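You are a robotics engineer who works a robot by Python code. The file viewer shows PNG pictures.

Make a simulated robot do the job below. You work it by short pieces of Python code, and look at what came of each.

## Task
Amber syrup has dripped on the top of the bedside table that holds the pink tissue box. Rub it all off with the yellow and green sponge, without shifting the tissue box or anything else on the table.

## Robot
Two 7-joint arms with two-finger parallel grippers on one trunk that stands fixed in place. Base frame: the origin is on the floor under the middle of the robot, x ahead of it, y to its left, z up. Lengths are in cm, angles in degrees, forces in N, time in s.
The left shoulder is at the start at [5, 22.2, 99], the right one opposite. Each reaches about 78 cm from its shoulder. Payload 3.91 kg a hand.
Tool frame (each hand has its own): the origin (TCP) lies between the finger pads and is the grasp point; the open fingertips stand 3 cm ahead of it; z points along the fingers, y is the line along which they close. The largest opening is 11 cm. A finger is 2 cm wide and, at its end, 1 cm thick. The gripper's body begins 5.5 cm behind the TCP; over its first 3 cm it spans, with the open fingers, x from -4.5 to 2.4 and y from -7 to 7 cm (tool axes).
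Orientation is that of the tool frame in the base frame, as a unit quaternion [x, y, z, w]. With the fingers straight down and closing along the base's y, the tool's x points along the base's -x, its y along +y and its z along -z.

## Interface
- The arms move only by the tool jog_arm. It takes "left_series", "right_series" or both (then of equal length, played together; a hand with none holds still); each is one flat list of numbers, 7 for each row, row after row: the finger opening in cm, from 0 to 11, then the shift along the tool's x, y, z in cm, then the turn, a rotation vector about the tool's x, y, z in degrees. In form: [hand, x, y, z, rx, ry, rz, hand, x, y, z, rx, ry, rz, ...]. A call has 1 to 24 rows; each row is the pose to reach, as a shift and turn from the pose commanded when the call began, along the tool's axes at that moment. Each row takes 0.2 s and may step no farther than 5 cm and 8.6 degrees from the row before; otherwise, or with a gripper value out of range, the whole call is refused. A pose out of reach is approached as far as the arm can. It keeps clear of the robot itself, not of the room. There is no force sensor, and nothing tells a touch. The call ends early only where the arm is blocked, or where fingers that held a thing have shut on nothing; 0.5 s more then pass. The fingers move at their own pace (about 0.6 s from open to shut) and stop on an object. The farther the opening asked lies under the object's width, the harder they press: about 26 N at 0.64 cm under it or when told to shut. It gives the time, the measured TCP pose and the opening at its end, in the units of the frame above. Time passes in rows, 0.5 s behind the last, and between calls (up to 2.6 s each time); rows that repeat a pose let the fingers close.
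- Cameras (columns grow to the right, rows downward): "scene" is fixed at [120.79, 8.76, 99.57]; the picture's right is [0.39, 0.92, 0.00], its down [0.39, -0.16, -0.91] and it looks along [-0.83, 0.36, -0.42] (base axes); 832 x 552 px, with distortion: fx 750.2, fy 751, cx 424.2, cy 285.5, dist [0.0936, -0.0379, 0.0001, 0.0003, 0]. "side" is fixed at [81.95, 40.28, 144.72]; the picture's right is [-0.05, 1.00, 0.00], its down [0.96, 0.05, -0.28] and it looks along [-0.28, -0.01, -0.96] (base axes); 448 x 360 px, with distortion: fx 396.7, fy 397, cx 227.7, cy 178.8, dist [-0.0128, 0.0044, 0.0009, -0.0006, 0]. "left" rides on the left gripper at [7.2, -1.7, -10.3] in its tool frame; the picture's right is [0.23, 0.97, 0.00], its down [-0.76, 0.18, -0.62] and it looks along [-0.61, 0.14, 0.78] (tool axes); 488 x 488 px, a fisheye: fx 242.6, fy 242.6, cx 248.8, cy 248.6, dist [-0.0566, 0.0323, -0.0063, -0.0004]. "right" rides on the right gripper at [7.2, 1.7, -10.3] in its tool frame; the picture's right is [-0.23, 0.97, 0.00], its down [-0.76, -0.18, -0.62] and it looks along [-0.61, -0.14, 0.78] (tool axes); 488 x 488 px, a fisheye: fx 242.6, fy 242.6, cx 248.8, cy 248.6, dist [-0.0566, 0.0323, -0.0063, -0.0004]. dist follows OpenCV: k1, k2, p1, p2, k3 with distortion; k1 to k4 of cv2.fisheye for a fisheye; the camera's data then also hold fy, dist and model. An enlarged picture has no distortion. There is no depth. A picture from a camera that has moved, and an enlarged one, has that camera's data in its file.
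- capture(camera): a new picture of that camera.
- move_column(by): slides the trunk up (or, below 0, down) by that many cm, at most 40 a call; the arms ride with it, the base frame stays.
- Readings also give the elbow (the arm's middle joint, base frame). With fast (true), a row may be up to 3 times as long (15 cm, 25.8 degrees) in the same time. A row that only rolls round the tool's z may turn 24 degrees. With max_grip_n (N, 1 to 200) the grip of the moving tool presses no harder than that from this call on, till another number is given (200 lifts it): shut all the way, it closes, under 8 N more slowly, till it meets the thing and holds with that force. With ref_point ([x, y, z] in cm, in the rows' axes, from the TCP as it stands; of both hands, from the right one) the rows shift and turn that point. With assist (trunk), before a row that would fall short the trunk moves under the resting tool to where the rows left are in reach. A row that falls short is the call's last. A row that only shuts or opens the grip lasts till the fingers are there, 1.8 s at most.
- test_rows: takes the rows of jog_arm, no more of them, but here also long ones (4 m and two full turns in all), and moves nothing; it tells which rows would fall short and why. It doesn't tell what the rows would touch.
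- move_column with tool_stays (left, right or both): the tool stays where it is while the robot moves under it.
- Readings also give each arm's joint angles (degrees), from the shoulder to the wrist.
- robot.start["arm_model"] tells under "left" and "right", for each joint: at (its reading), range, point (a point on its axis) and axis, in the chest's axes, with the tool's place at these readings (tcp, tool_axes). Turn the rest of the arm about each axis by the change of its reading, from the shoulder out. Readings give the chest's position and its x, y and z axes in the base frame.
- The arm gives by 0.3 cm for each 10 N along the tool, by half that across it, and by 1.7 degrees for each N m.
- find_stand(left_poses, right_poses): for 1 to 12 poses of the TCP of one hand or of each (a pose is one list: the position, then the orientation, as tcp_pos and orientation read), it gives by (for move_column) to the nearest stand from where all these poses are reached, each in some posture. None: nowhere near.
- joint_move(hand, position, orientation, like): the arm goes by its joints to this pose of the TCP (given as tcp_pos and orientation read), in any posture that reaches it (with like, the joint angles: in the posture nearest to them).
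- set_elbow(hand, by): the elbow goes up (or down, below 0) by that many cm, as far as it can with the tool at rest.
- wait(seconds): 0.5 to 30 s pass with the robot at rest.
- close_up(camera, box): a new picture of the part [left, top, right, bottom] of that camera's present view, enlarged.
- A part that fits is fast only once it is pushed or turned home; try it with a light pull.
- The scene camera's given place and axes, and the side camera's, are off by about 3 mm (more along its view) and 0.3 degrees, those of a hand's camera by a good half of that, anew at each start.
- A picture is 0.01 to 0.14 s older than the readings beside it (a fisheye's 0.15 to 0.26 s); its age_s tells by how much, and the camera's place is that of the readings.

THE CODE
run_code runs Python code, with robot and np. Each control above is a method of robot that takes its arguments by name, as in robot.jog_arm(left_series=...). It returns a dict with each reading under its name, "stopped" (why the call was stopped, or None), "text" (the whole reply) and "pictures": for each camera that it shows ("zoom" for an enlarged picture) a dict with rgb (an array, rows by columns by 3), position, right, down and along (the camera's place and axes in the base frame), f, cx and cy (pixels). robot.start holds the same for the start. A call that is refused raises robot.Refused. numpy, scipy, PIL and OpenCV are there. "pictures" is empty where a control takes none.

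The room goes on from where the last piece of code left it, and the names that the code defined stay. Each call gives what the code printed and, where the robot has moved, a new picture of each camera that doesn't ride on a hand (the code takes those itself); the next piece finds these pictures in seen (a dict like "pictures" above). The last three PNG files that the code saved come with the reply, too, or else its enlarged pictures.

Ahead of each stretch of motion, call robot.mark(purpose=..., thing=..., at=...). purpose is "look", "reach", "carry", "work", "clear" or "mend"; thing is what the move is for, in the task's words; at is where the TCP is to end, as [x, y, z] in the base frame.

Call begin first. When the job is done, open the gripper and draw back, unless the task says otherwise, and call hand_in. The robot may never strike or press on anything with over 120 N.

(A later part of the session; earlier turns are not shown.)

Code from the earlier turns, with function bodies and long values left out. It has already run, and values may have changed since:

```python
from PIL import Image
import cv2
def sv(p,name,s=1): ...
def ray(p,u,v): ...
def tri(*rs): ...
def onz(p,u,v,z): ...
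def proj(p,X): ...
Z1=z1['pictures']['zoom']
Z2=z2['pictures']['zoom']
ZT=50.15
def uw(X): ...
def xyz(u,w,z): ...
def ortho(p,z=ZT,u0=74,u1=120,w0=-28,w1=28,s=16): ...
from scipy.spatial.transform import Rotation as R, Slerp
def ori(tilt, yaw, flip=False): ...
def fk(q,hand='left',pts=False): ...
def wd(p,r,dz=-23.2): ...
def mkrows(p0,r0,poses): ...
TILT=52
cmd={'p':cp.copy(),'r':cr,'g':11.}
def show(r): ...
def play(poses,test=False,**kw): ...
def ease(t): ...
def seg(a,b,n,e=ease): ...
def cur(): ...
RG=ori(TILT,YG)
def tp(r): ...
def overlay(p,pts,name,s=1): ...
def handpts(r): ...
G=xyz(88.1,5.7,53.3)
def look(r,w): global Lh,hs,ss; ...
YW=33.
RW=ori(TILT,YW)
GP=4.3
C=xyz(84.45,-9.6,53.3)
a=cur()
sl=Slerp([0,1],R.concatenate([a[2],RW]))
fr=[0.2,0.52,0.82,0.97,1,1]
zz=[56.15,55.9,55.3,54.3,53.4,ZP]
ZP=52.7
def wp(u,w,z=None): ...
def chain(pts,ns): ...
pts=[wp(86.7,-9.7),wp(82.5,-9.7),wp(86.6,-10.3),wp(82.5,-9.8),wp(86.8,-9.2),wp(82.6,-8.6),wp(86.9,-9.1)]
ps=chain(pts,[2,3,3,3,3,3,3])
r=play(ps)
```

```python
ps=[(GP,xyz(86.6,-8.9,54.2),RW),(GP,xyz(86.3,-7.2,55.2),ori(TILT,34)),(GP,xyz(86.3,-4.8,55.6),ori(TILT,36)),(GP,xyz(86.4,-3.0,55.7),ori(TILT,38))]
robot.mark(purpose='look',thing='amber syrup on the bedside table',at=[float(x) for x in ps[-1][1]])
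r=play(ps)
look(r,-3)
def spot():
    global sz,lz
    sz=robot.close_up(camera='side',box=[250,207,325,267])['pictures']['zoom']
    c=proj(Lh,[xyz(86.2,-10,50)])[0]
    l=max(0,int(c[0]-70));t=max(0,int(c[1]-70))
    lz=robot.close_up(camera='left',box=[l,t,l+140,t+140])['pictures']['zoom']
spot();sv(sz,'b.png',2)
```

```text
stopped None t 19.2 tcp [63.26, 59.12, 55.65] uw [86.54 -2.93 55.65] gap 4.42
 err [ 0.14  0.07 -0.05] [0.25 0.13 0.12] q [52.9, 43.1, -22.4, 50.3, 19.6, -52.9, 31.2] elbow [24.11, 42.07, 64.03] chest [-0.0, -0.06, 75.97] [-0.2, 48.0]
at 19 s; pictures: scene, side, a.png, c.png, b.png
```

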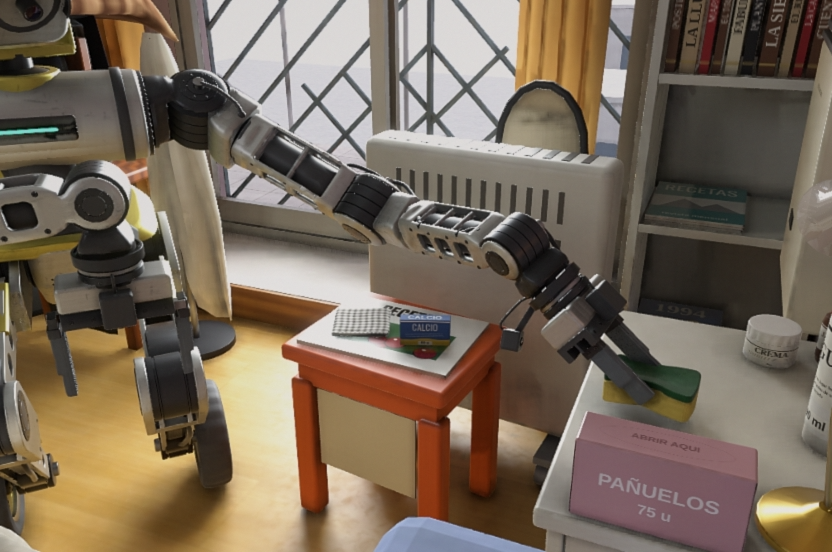

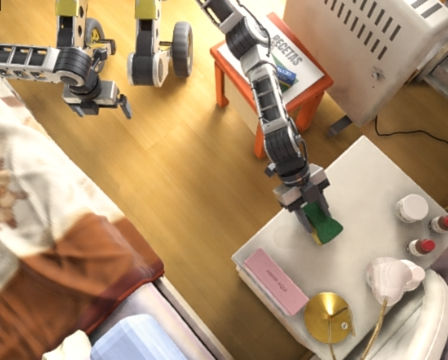

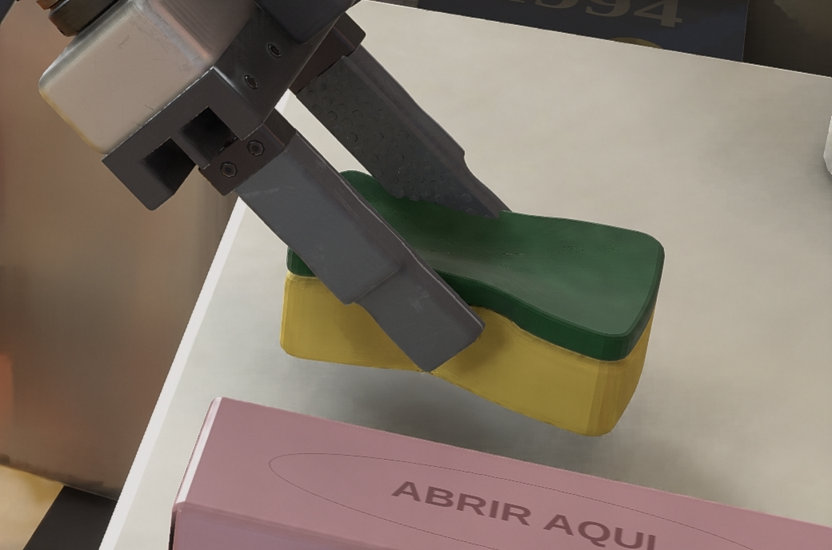

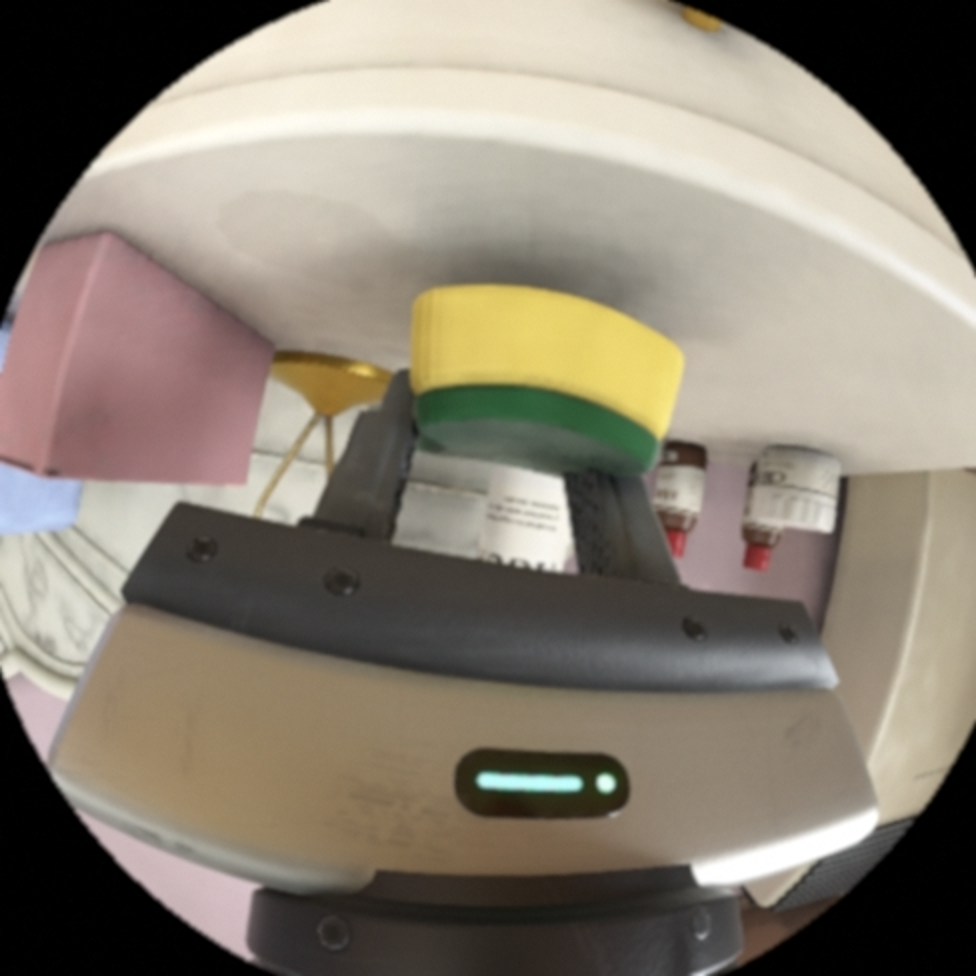

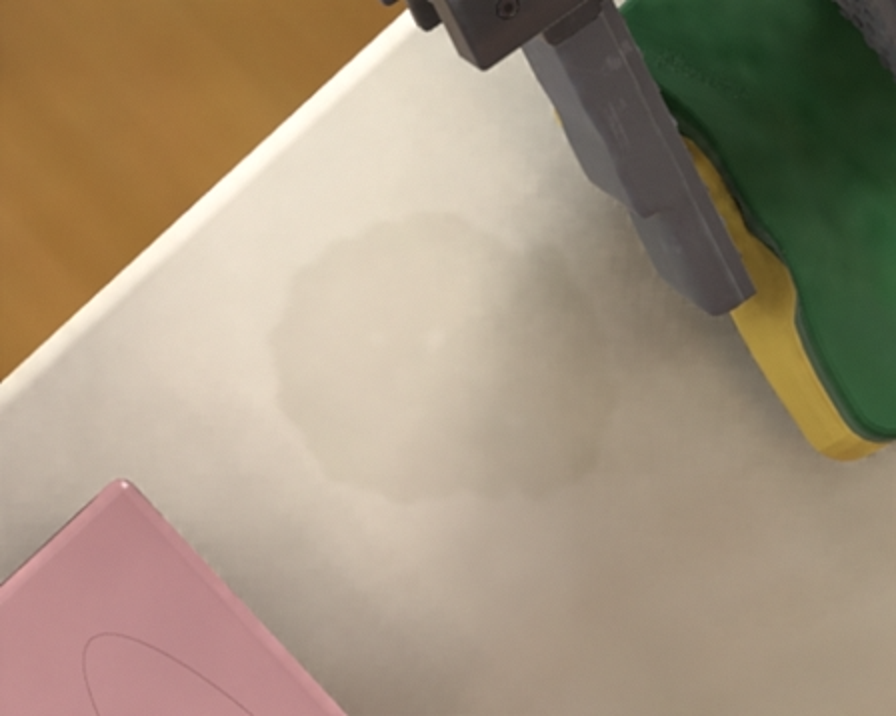

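```python
def enh(p,name,z=ZT):
    o=ortho(p,z=z,u0=79,u1=94,w0=-18,w1=-2,s=30).astype(np.float32)
    g=cv2.GaussianBlur(o,(0,0),2)+1
    lum=np.log(g.mean(2));hp=lum-cv2.GaussianBlur(lum,(0,0),25)
    yb=np.log(g[...,1]/g[...,2]);yb=yb-np.median(yb[100:350,100:350])
    A=np.clip(128+hp*1800,0,255);B=np.clip(128+yb*2000,0,255)
    Image.fromarray(np.hstack([o,np.dstack([A]*3),np.dstack([B]*3)]).astype(np.uint8)).save(name)
    return g
g1=enh(sz,'a.png');g1l=enh(lz,'b.png',49.9);sv(lz,'c.png',2)
def at(g,u,w): return g[int((u-79)*30)-4:int((u-79)*30)+5,int((w+18)*30)-4:int((w+18)*30)+5].mean((0,1))
for u in np.arange(81.5,91,0.5): print(u,at(g1,u,-10.5))
for w in np.arange(-15,-6,0.5): print(w,at(g1,85.5,w))
```

```text
81.5 [235.8  224.21 205.52]
82.0 [234.01 222.27 203.59]
82.5 [234.23 222.   203.47]
83.0 [226.31 214.06 194.22]
83.5 [224.23 210.83 190.22]
84.0 [224.46 210.72 190.49]
84.5 [222.41 208.26 187.77]
85.0 [221.56 206.91 186.34]
85.5 [217.29 203.04 182.43]
86.0 [215.68 202.   180.89]
86.5 [208.35 193.91 173.75]
87.0 [200.33 185.65 166.35]
87.5 [187.64 173.59 154.54]
88.0 [178.51 164.19 145.1 ]
88.5 [174.49 159.45 140.83]
89.0 [169.03 153.79 135.54]
89.5 [170.01 154.65 137.  ]
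90.0 [170.11 154.33 136.62]
90.5 [166.05 149.96 131.7 ]
-15.0 [198.49 184.02 167.8 ]
-14.5 [205.44 190.46 173.85]
-14.0 [213.49 198.55 181.25]
-13.5 [219.03 203.98 185.64]
-13.0 [212.37 198.34 177.93]
-12.5 [213.68 199.45 179.49]
-12.0 [217.66 202.57 182.96]
-11.5 [218.2  203.29 183.38]
-11.0 [217.57 202.59 182.73]
-10.5 [217.29 203.04 182.43]
-10.0 [220.25 206.33 185.5 ]
-9.5 [218.89 204.59 183.37]
-9.0 [216.72 202.9  181.5 ]
-8.5 [208.93 196.39 175.64]
-8.0 [200.17 187.88 168.16]
-7.5 [194.97 183.18 164.7 ]
-7.0 [187.42 177.52 160.16]
-6.5 [181.1  171.32 154.64]
at 19 s; pictures: a.png, b.png, c.png
```

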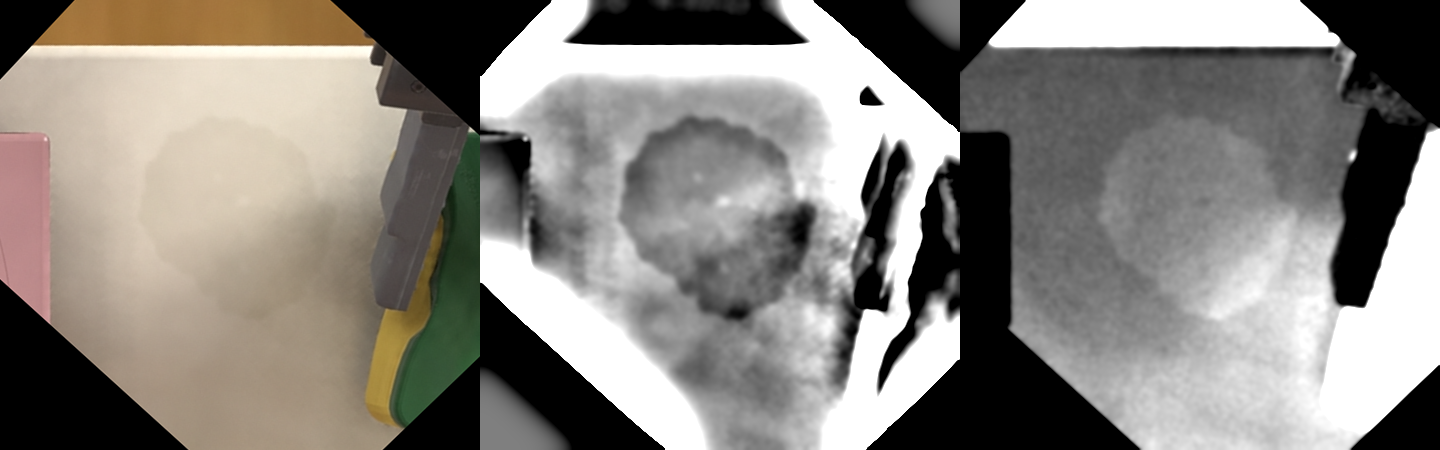

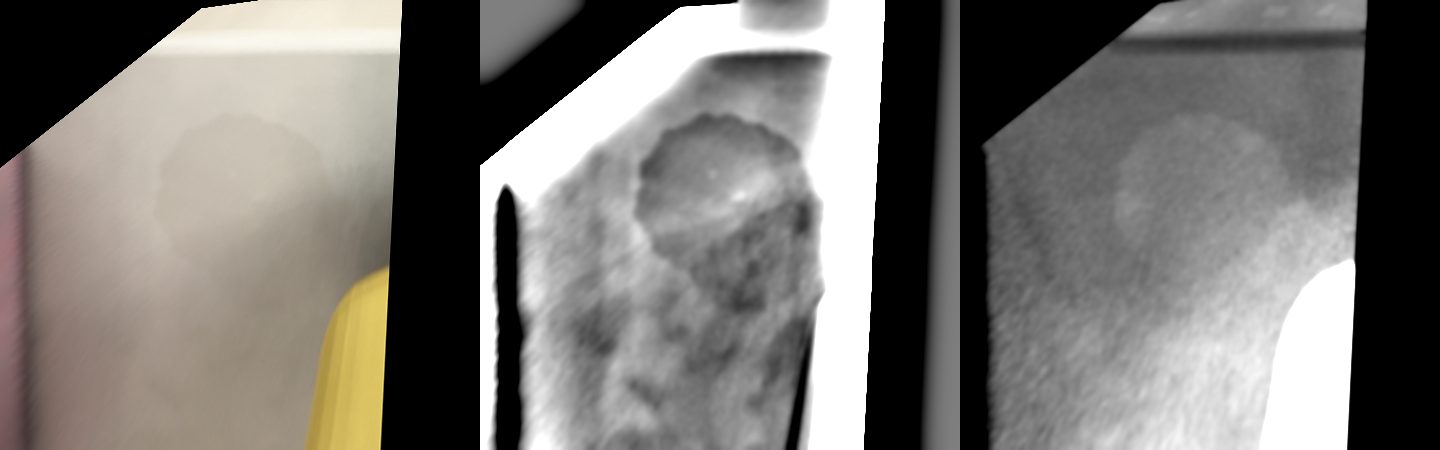

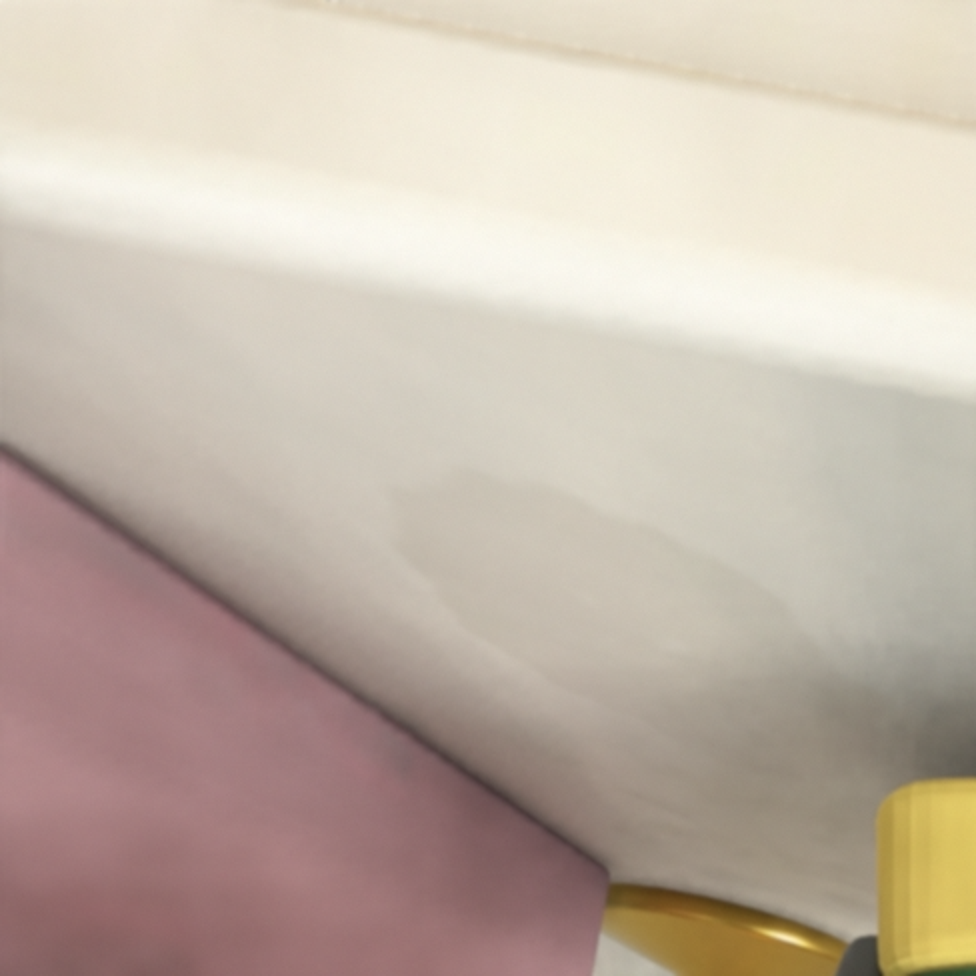

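```python
sz1=sz
r=robot.wait(seconds=6)
Lh=robot.capture(camera='left')['pictures']['left'];spot()
g2=enh(sz,'a.png');sv(sz,'b.png',2)
for g in (g1,g2):
    print(at(g,83.4,-10.8)/at(g,82.5,-10.8)*100, at(g,85.7,-12.95)/at(g,85.7,-13.6)*100)
```

```text
[95.96 94.84 93.68] [97.65 97.81 96.36]
[97.58 97.06 96.25] [98.73 99.08 98.07]
at 25 s; pictures: scene, side, a.png, b.png
```

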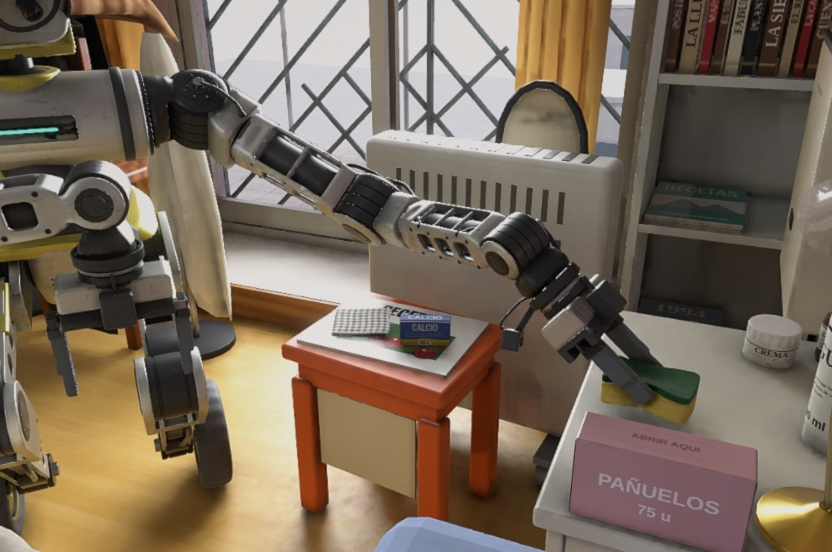

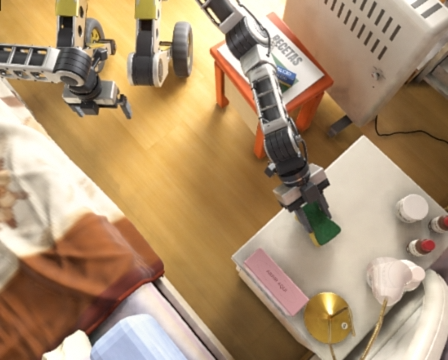

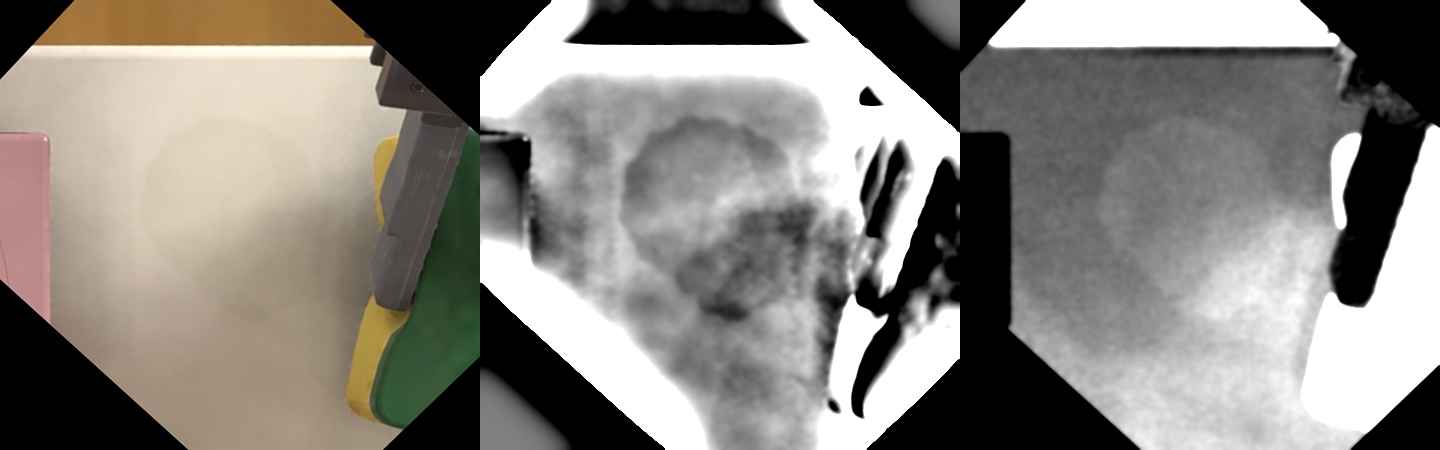

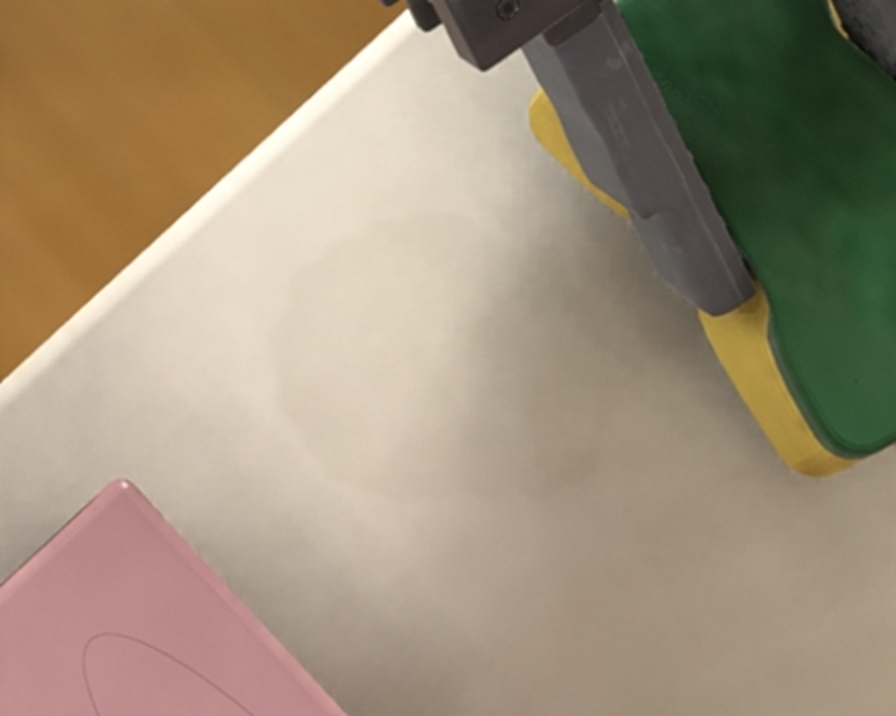

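```python
show(r);look(r,-3)
```

```text
stopped None t 25.2 tcp [63.28, 59.1, 55.67] uw [86.54 -2.96 55.67] gap 4.42
 err [ 0.14  0.04 -0.03] [0.12 0.2  0.19] q [52.9, 43.1, -22.4, 50.3, 19.6, -52.9, 31.2] elbow [24.11, 42.07, 64.03] chest [-0.0, -0.06, 75.97] [-0.2, 48.0]
at 25 s; pictures: a.png, b.png, c.png
```

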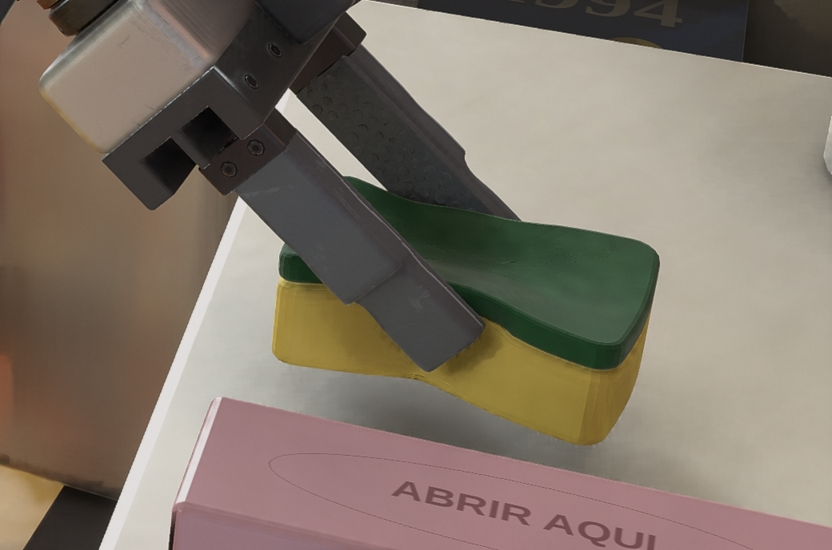

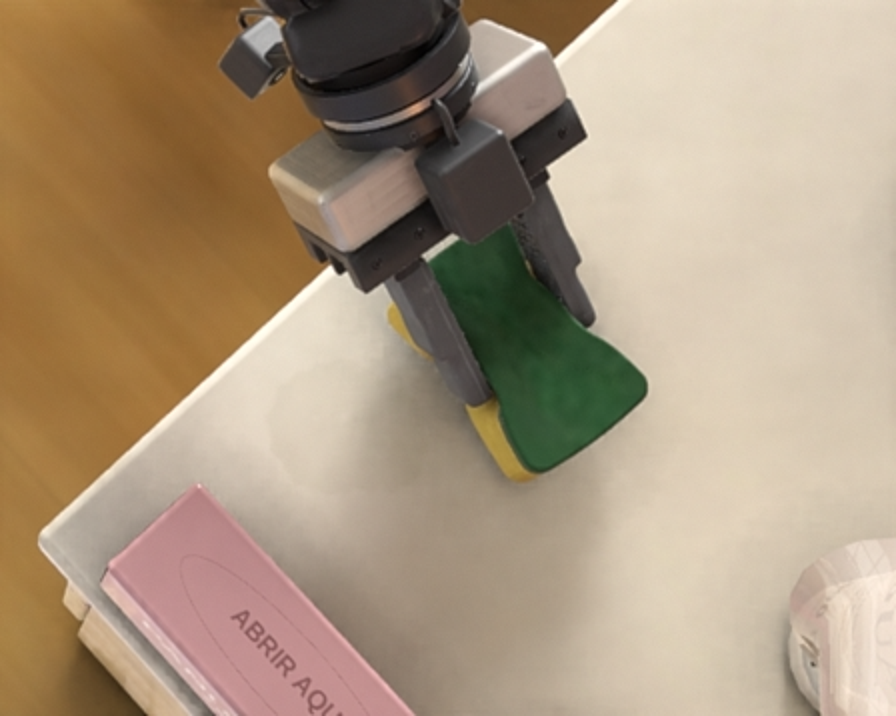

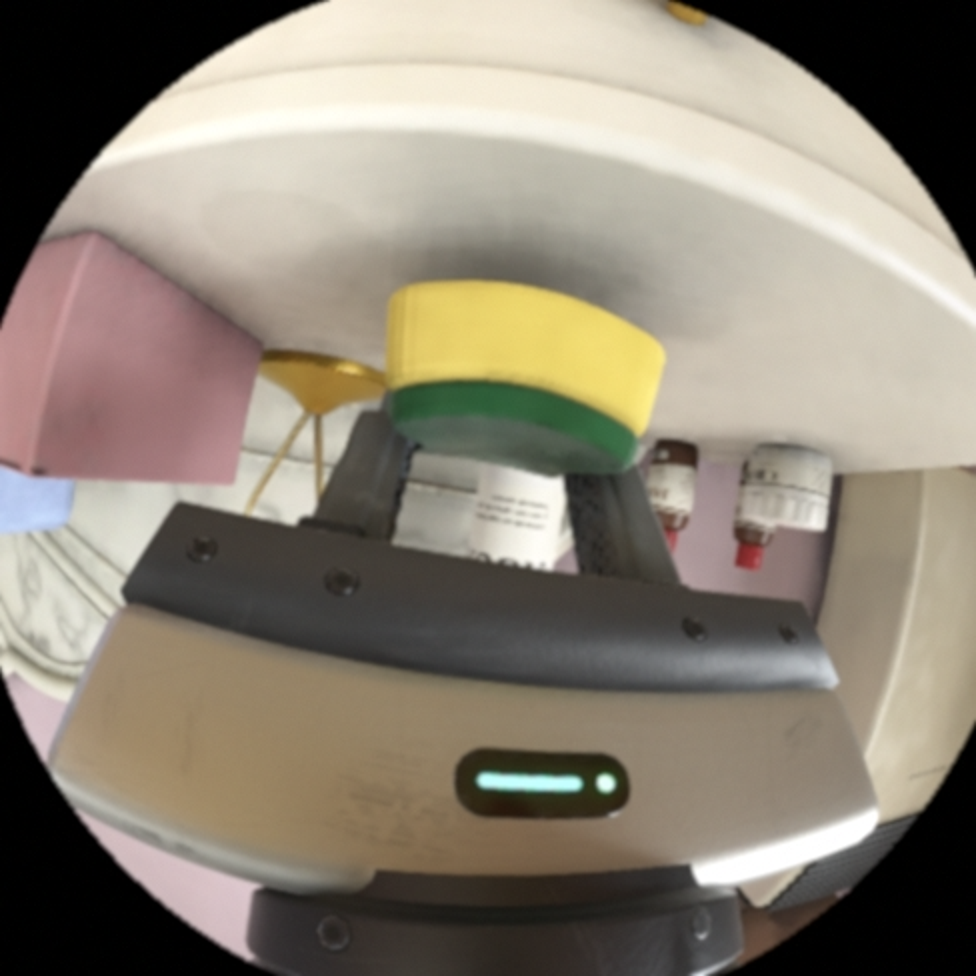

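```python
a=cur();sl=Slerp([0,1],R.concatenate([a[2],RG]))
GB=G.copy();GB[2]=53.2
fr=[0.2,0.55,0.85,0.98,1]
zz=[55.7,55.6,55.0,54.0,53.2]
ps=[(GP,np.r_[(a[1]+(GB-a[1])*f)[:2],z],sl(f)) for f,z in zip(fr,zz)]
robot.mark(purpose='carry',thing='yellow and green sponge',at=[float(x) for x in GB])
r=play(ps)
if r['stopped'] is None:
    END=GB-14*RG.as_matrix()[:,2]+np.array([0,0,3.])
    ps=[(9.0,GB,RG)]+seg((9.0,GB,RG),(11,END,RG),6)
    robot.mark(purpose='clear',thing='yellow and green sponge',at=[float(x) for x in END])
    r=play(ps)
Lh=robot.capture(camera='left')['pictures']['left'];spot()
g3=enh(sz,'a.png')
E1=robot.close_up(camera='side',box=[220,130,448,360])['pictures']['zoom']
E2=robot.close_up(camera='scene',box=[520,280,832,552])['pictures']['zoom']
Image.fromarray(np.hstack([Z1['rgb'],E1['rgb']])).resize((1568,626),Image.BICUBIC).save('b.png')
Image.fromarray(np.hstack([E2['rgb'],np.clip(np.abs(E2['rgb'].astype(int)-Z2['rgb'])*4,0,255).astype(np.uint8)])).save('c.png')
print(at(g3,83.4,-10.8)/at(g3,82.5,-10.8)*100, at(g3,85.7,-12.95)/at(g3,85.7,-13.6)*100)
```

```text
stopped None t 26.6 tcp [58.39, 66.26, 53.49] uw [88.14  5.56 53.49] gap 4.48
 err [ 0.04 -0.14  0.29] [ 0.34 -0.17  0.07] q [48.1, 48.0, -18.6, 46.6, 19.2, -49.0, 34.1] elbow [21.34, 43.95, 63.9] chest [-0.02, -0.08, 75.98] [-0.2, 48.0]
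stopped None t 28.9 tcp [50.67, 58.23, 64.74] uw [77.    5.35 64.74] gap 11.01
 err [-0.07 -0.08 -0.08] [-0.07 -0.09  0.16] q [31.3, 64.9, -10.4, 92.8, 27.5, -79.1, 49.1] elbow [13.71, 48.89, 65.92] chest [0.09, 0.07, 75.95] [-0.2, 48.0]
[98.23 97.69 97.54] [100.18 100.48  99.71]
at 29 s; pictures: scene, side, a.png, b.png, c.png
```

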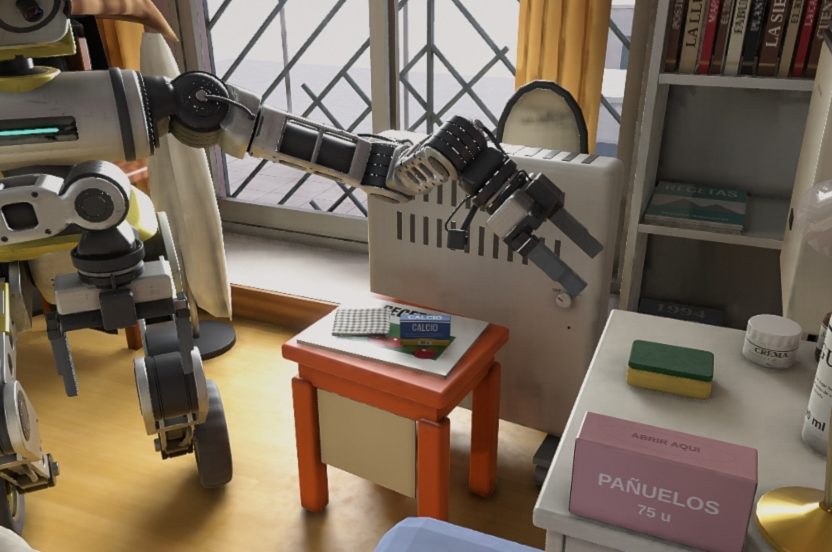

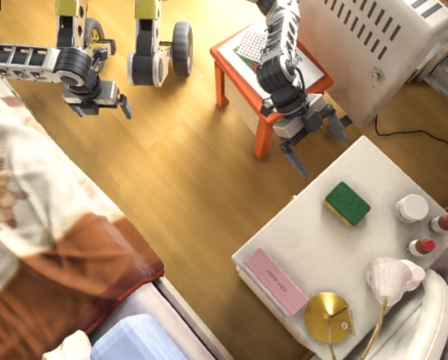

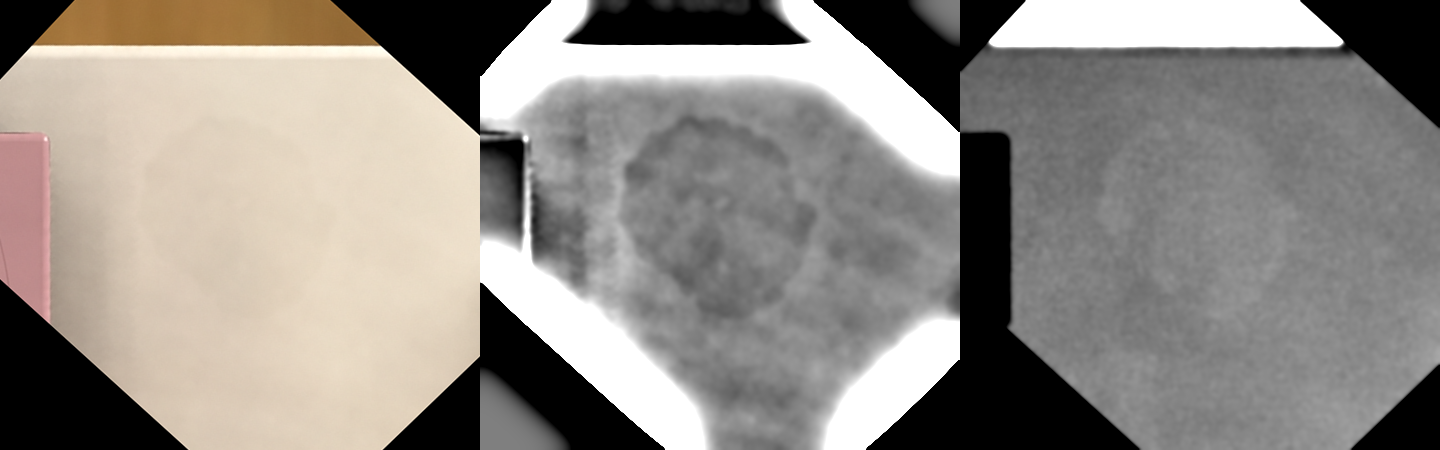

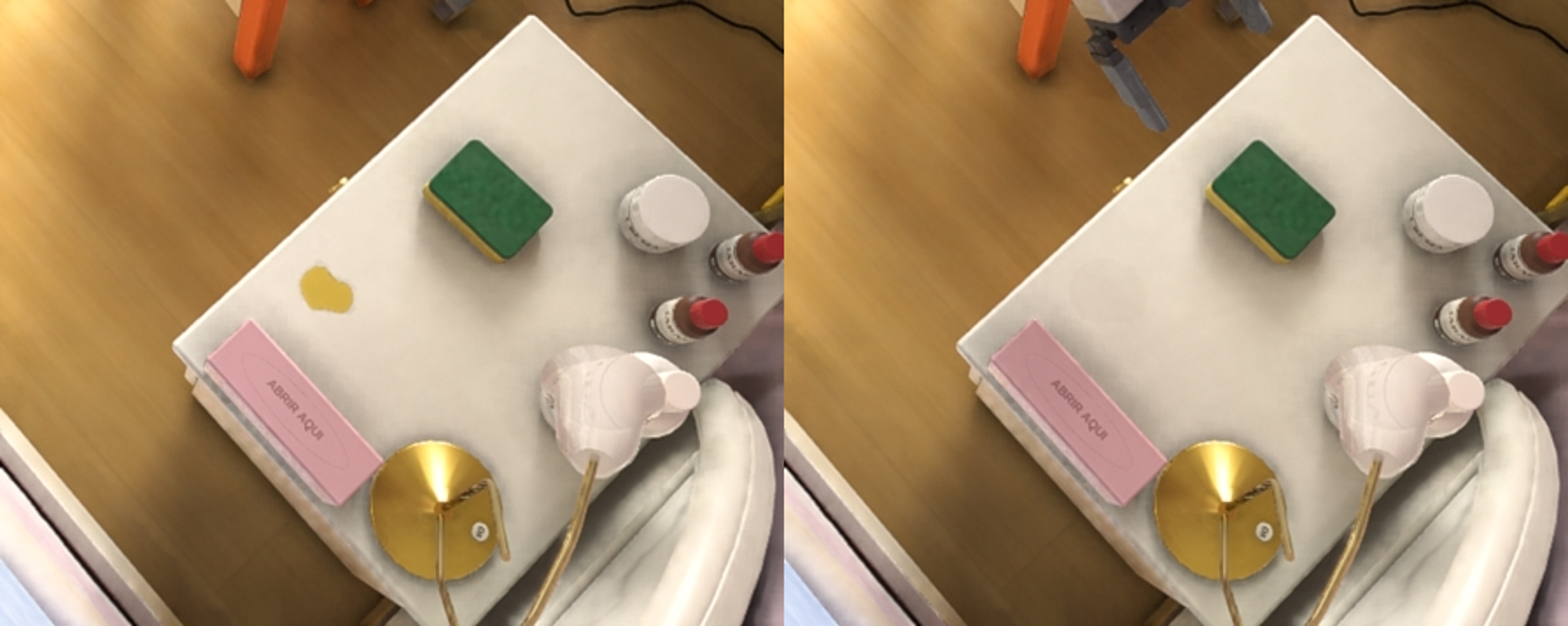

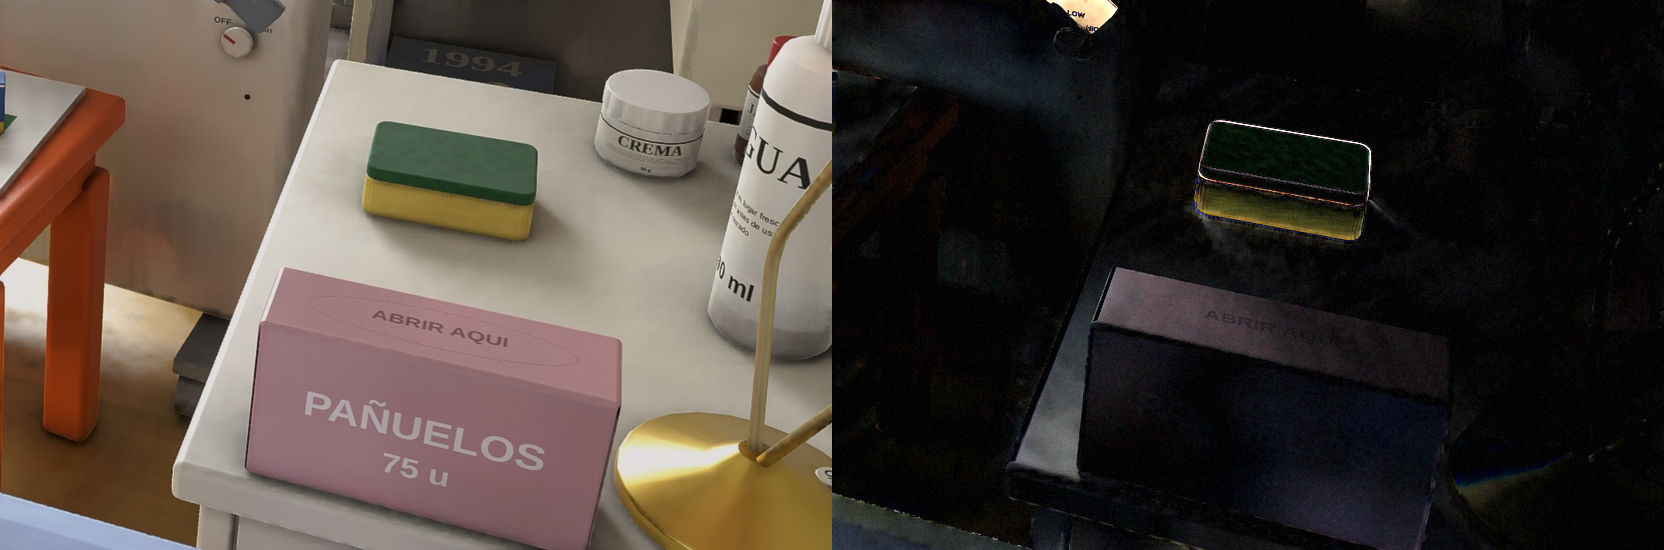

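Request:
hand_in()

```text
Handed in.
```

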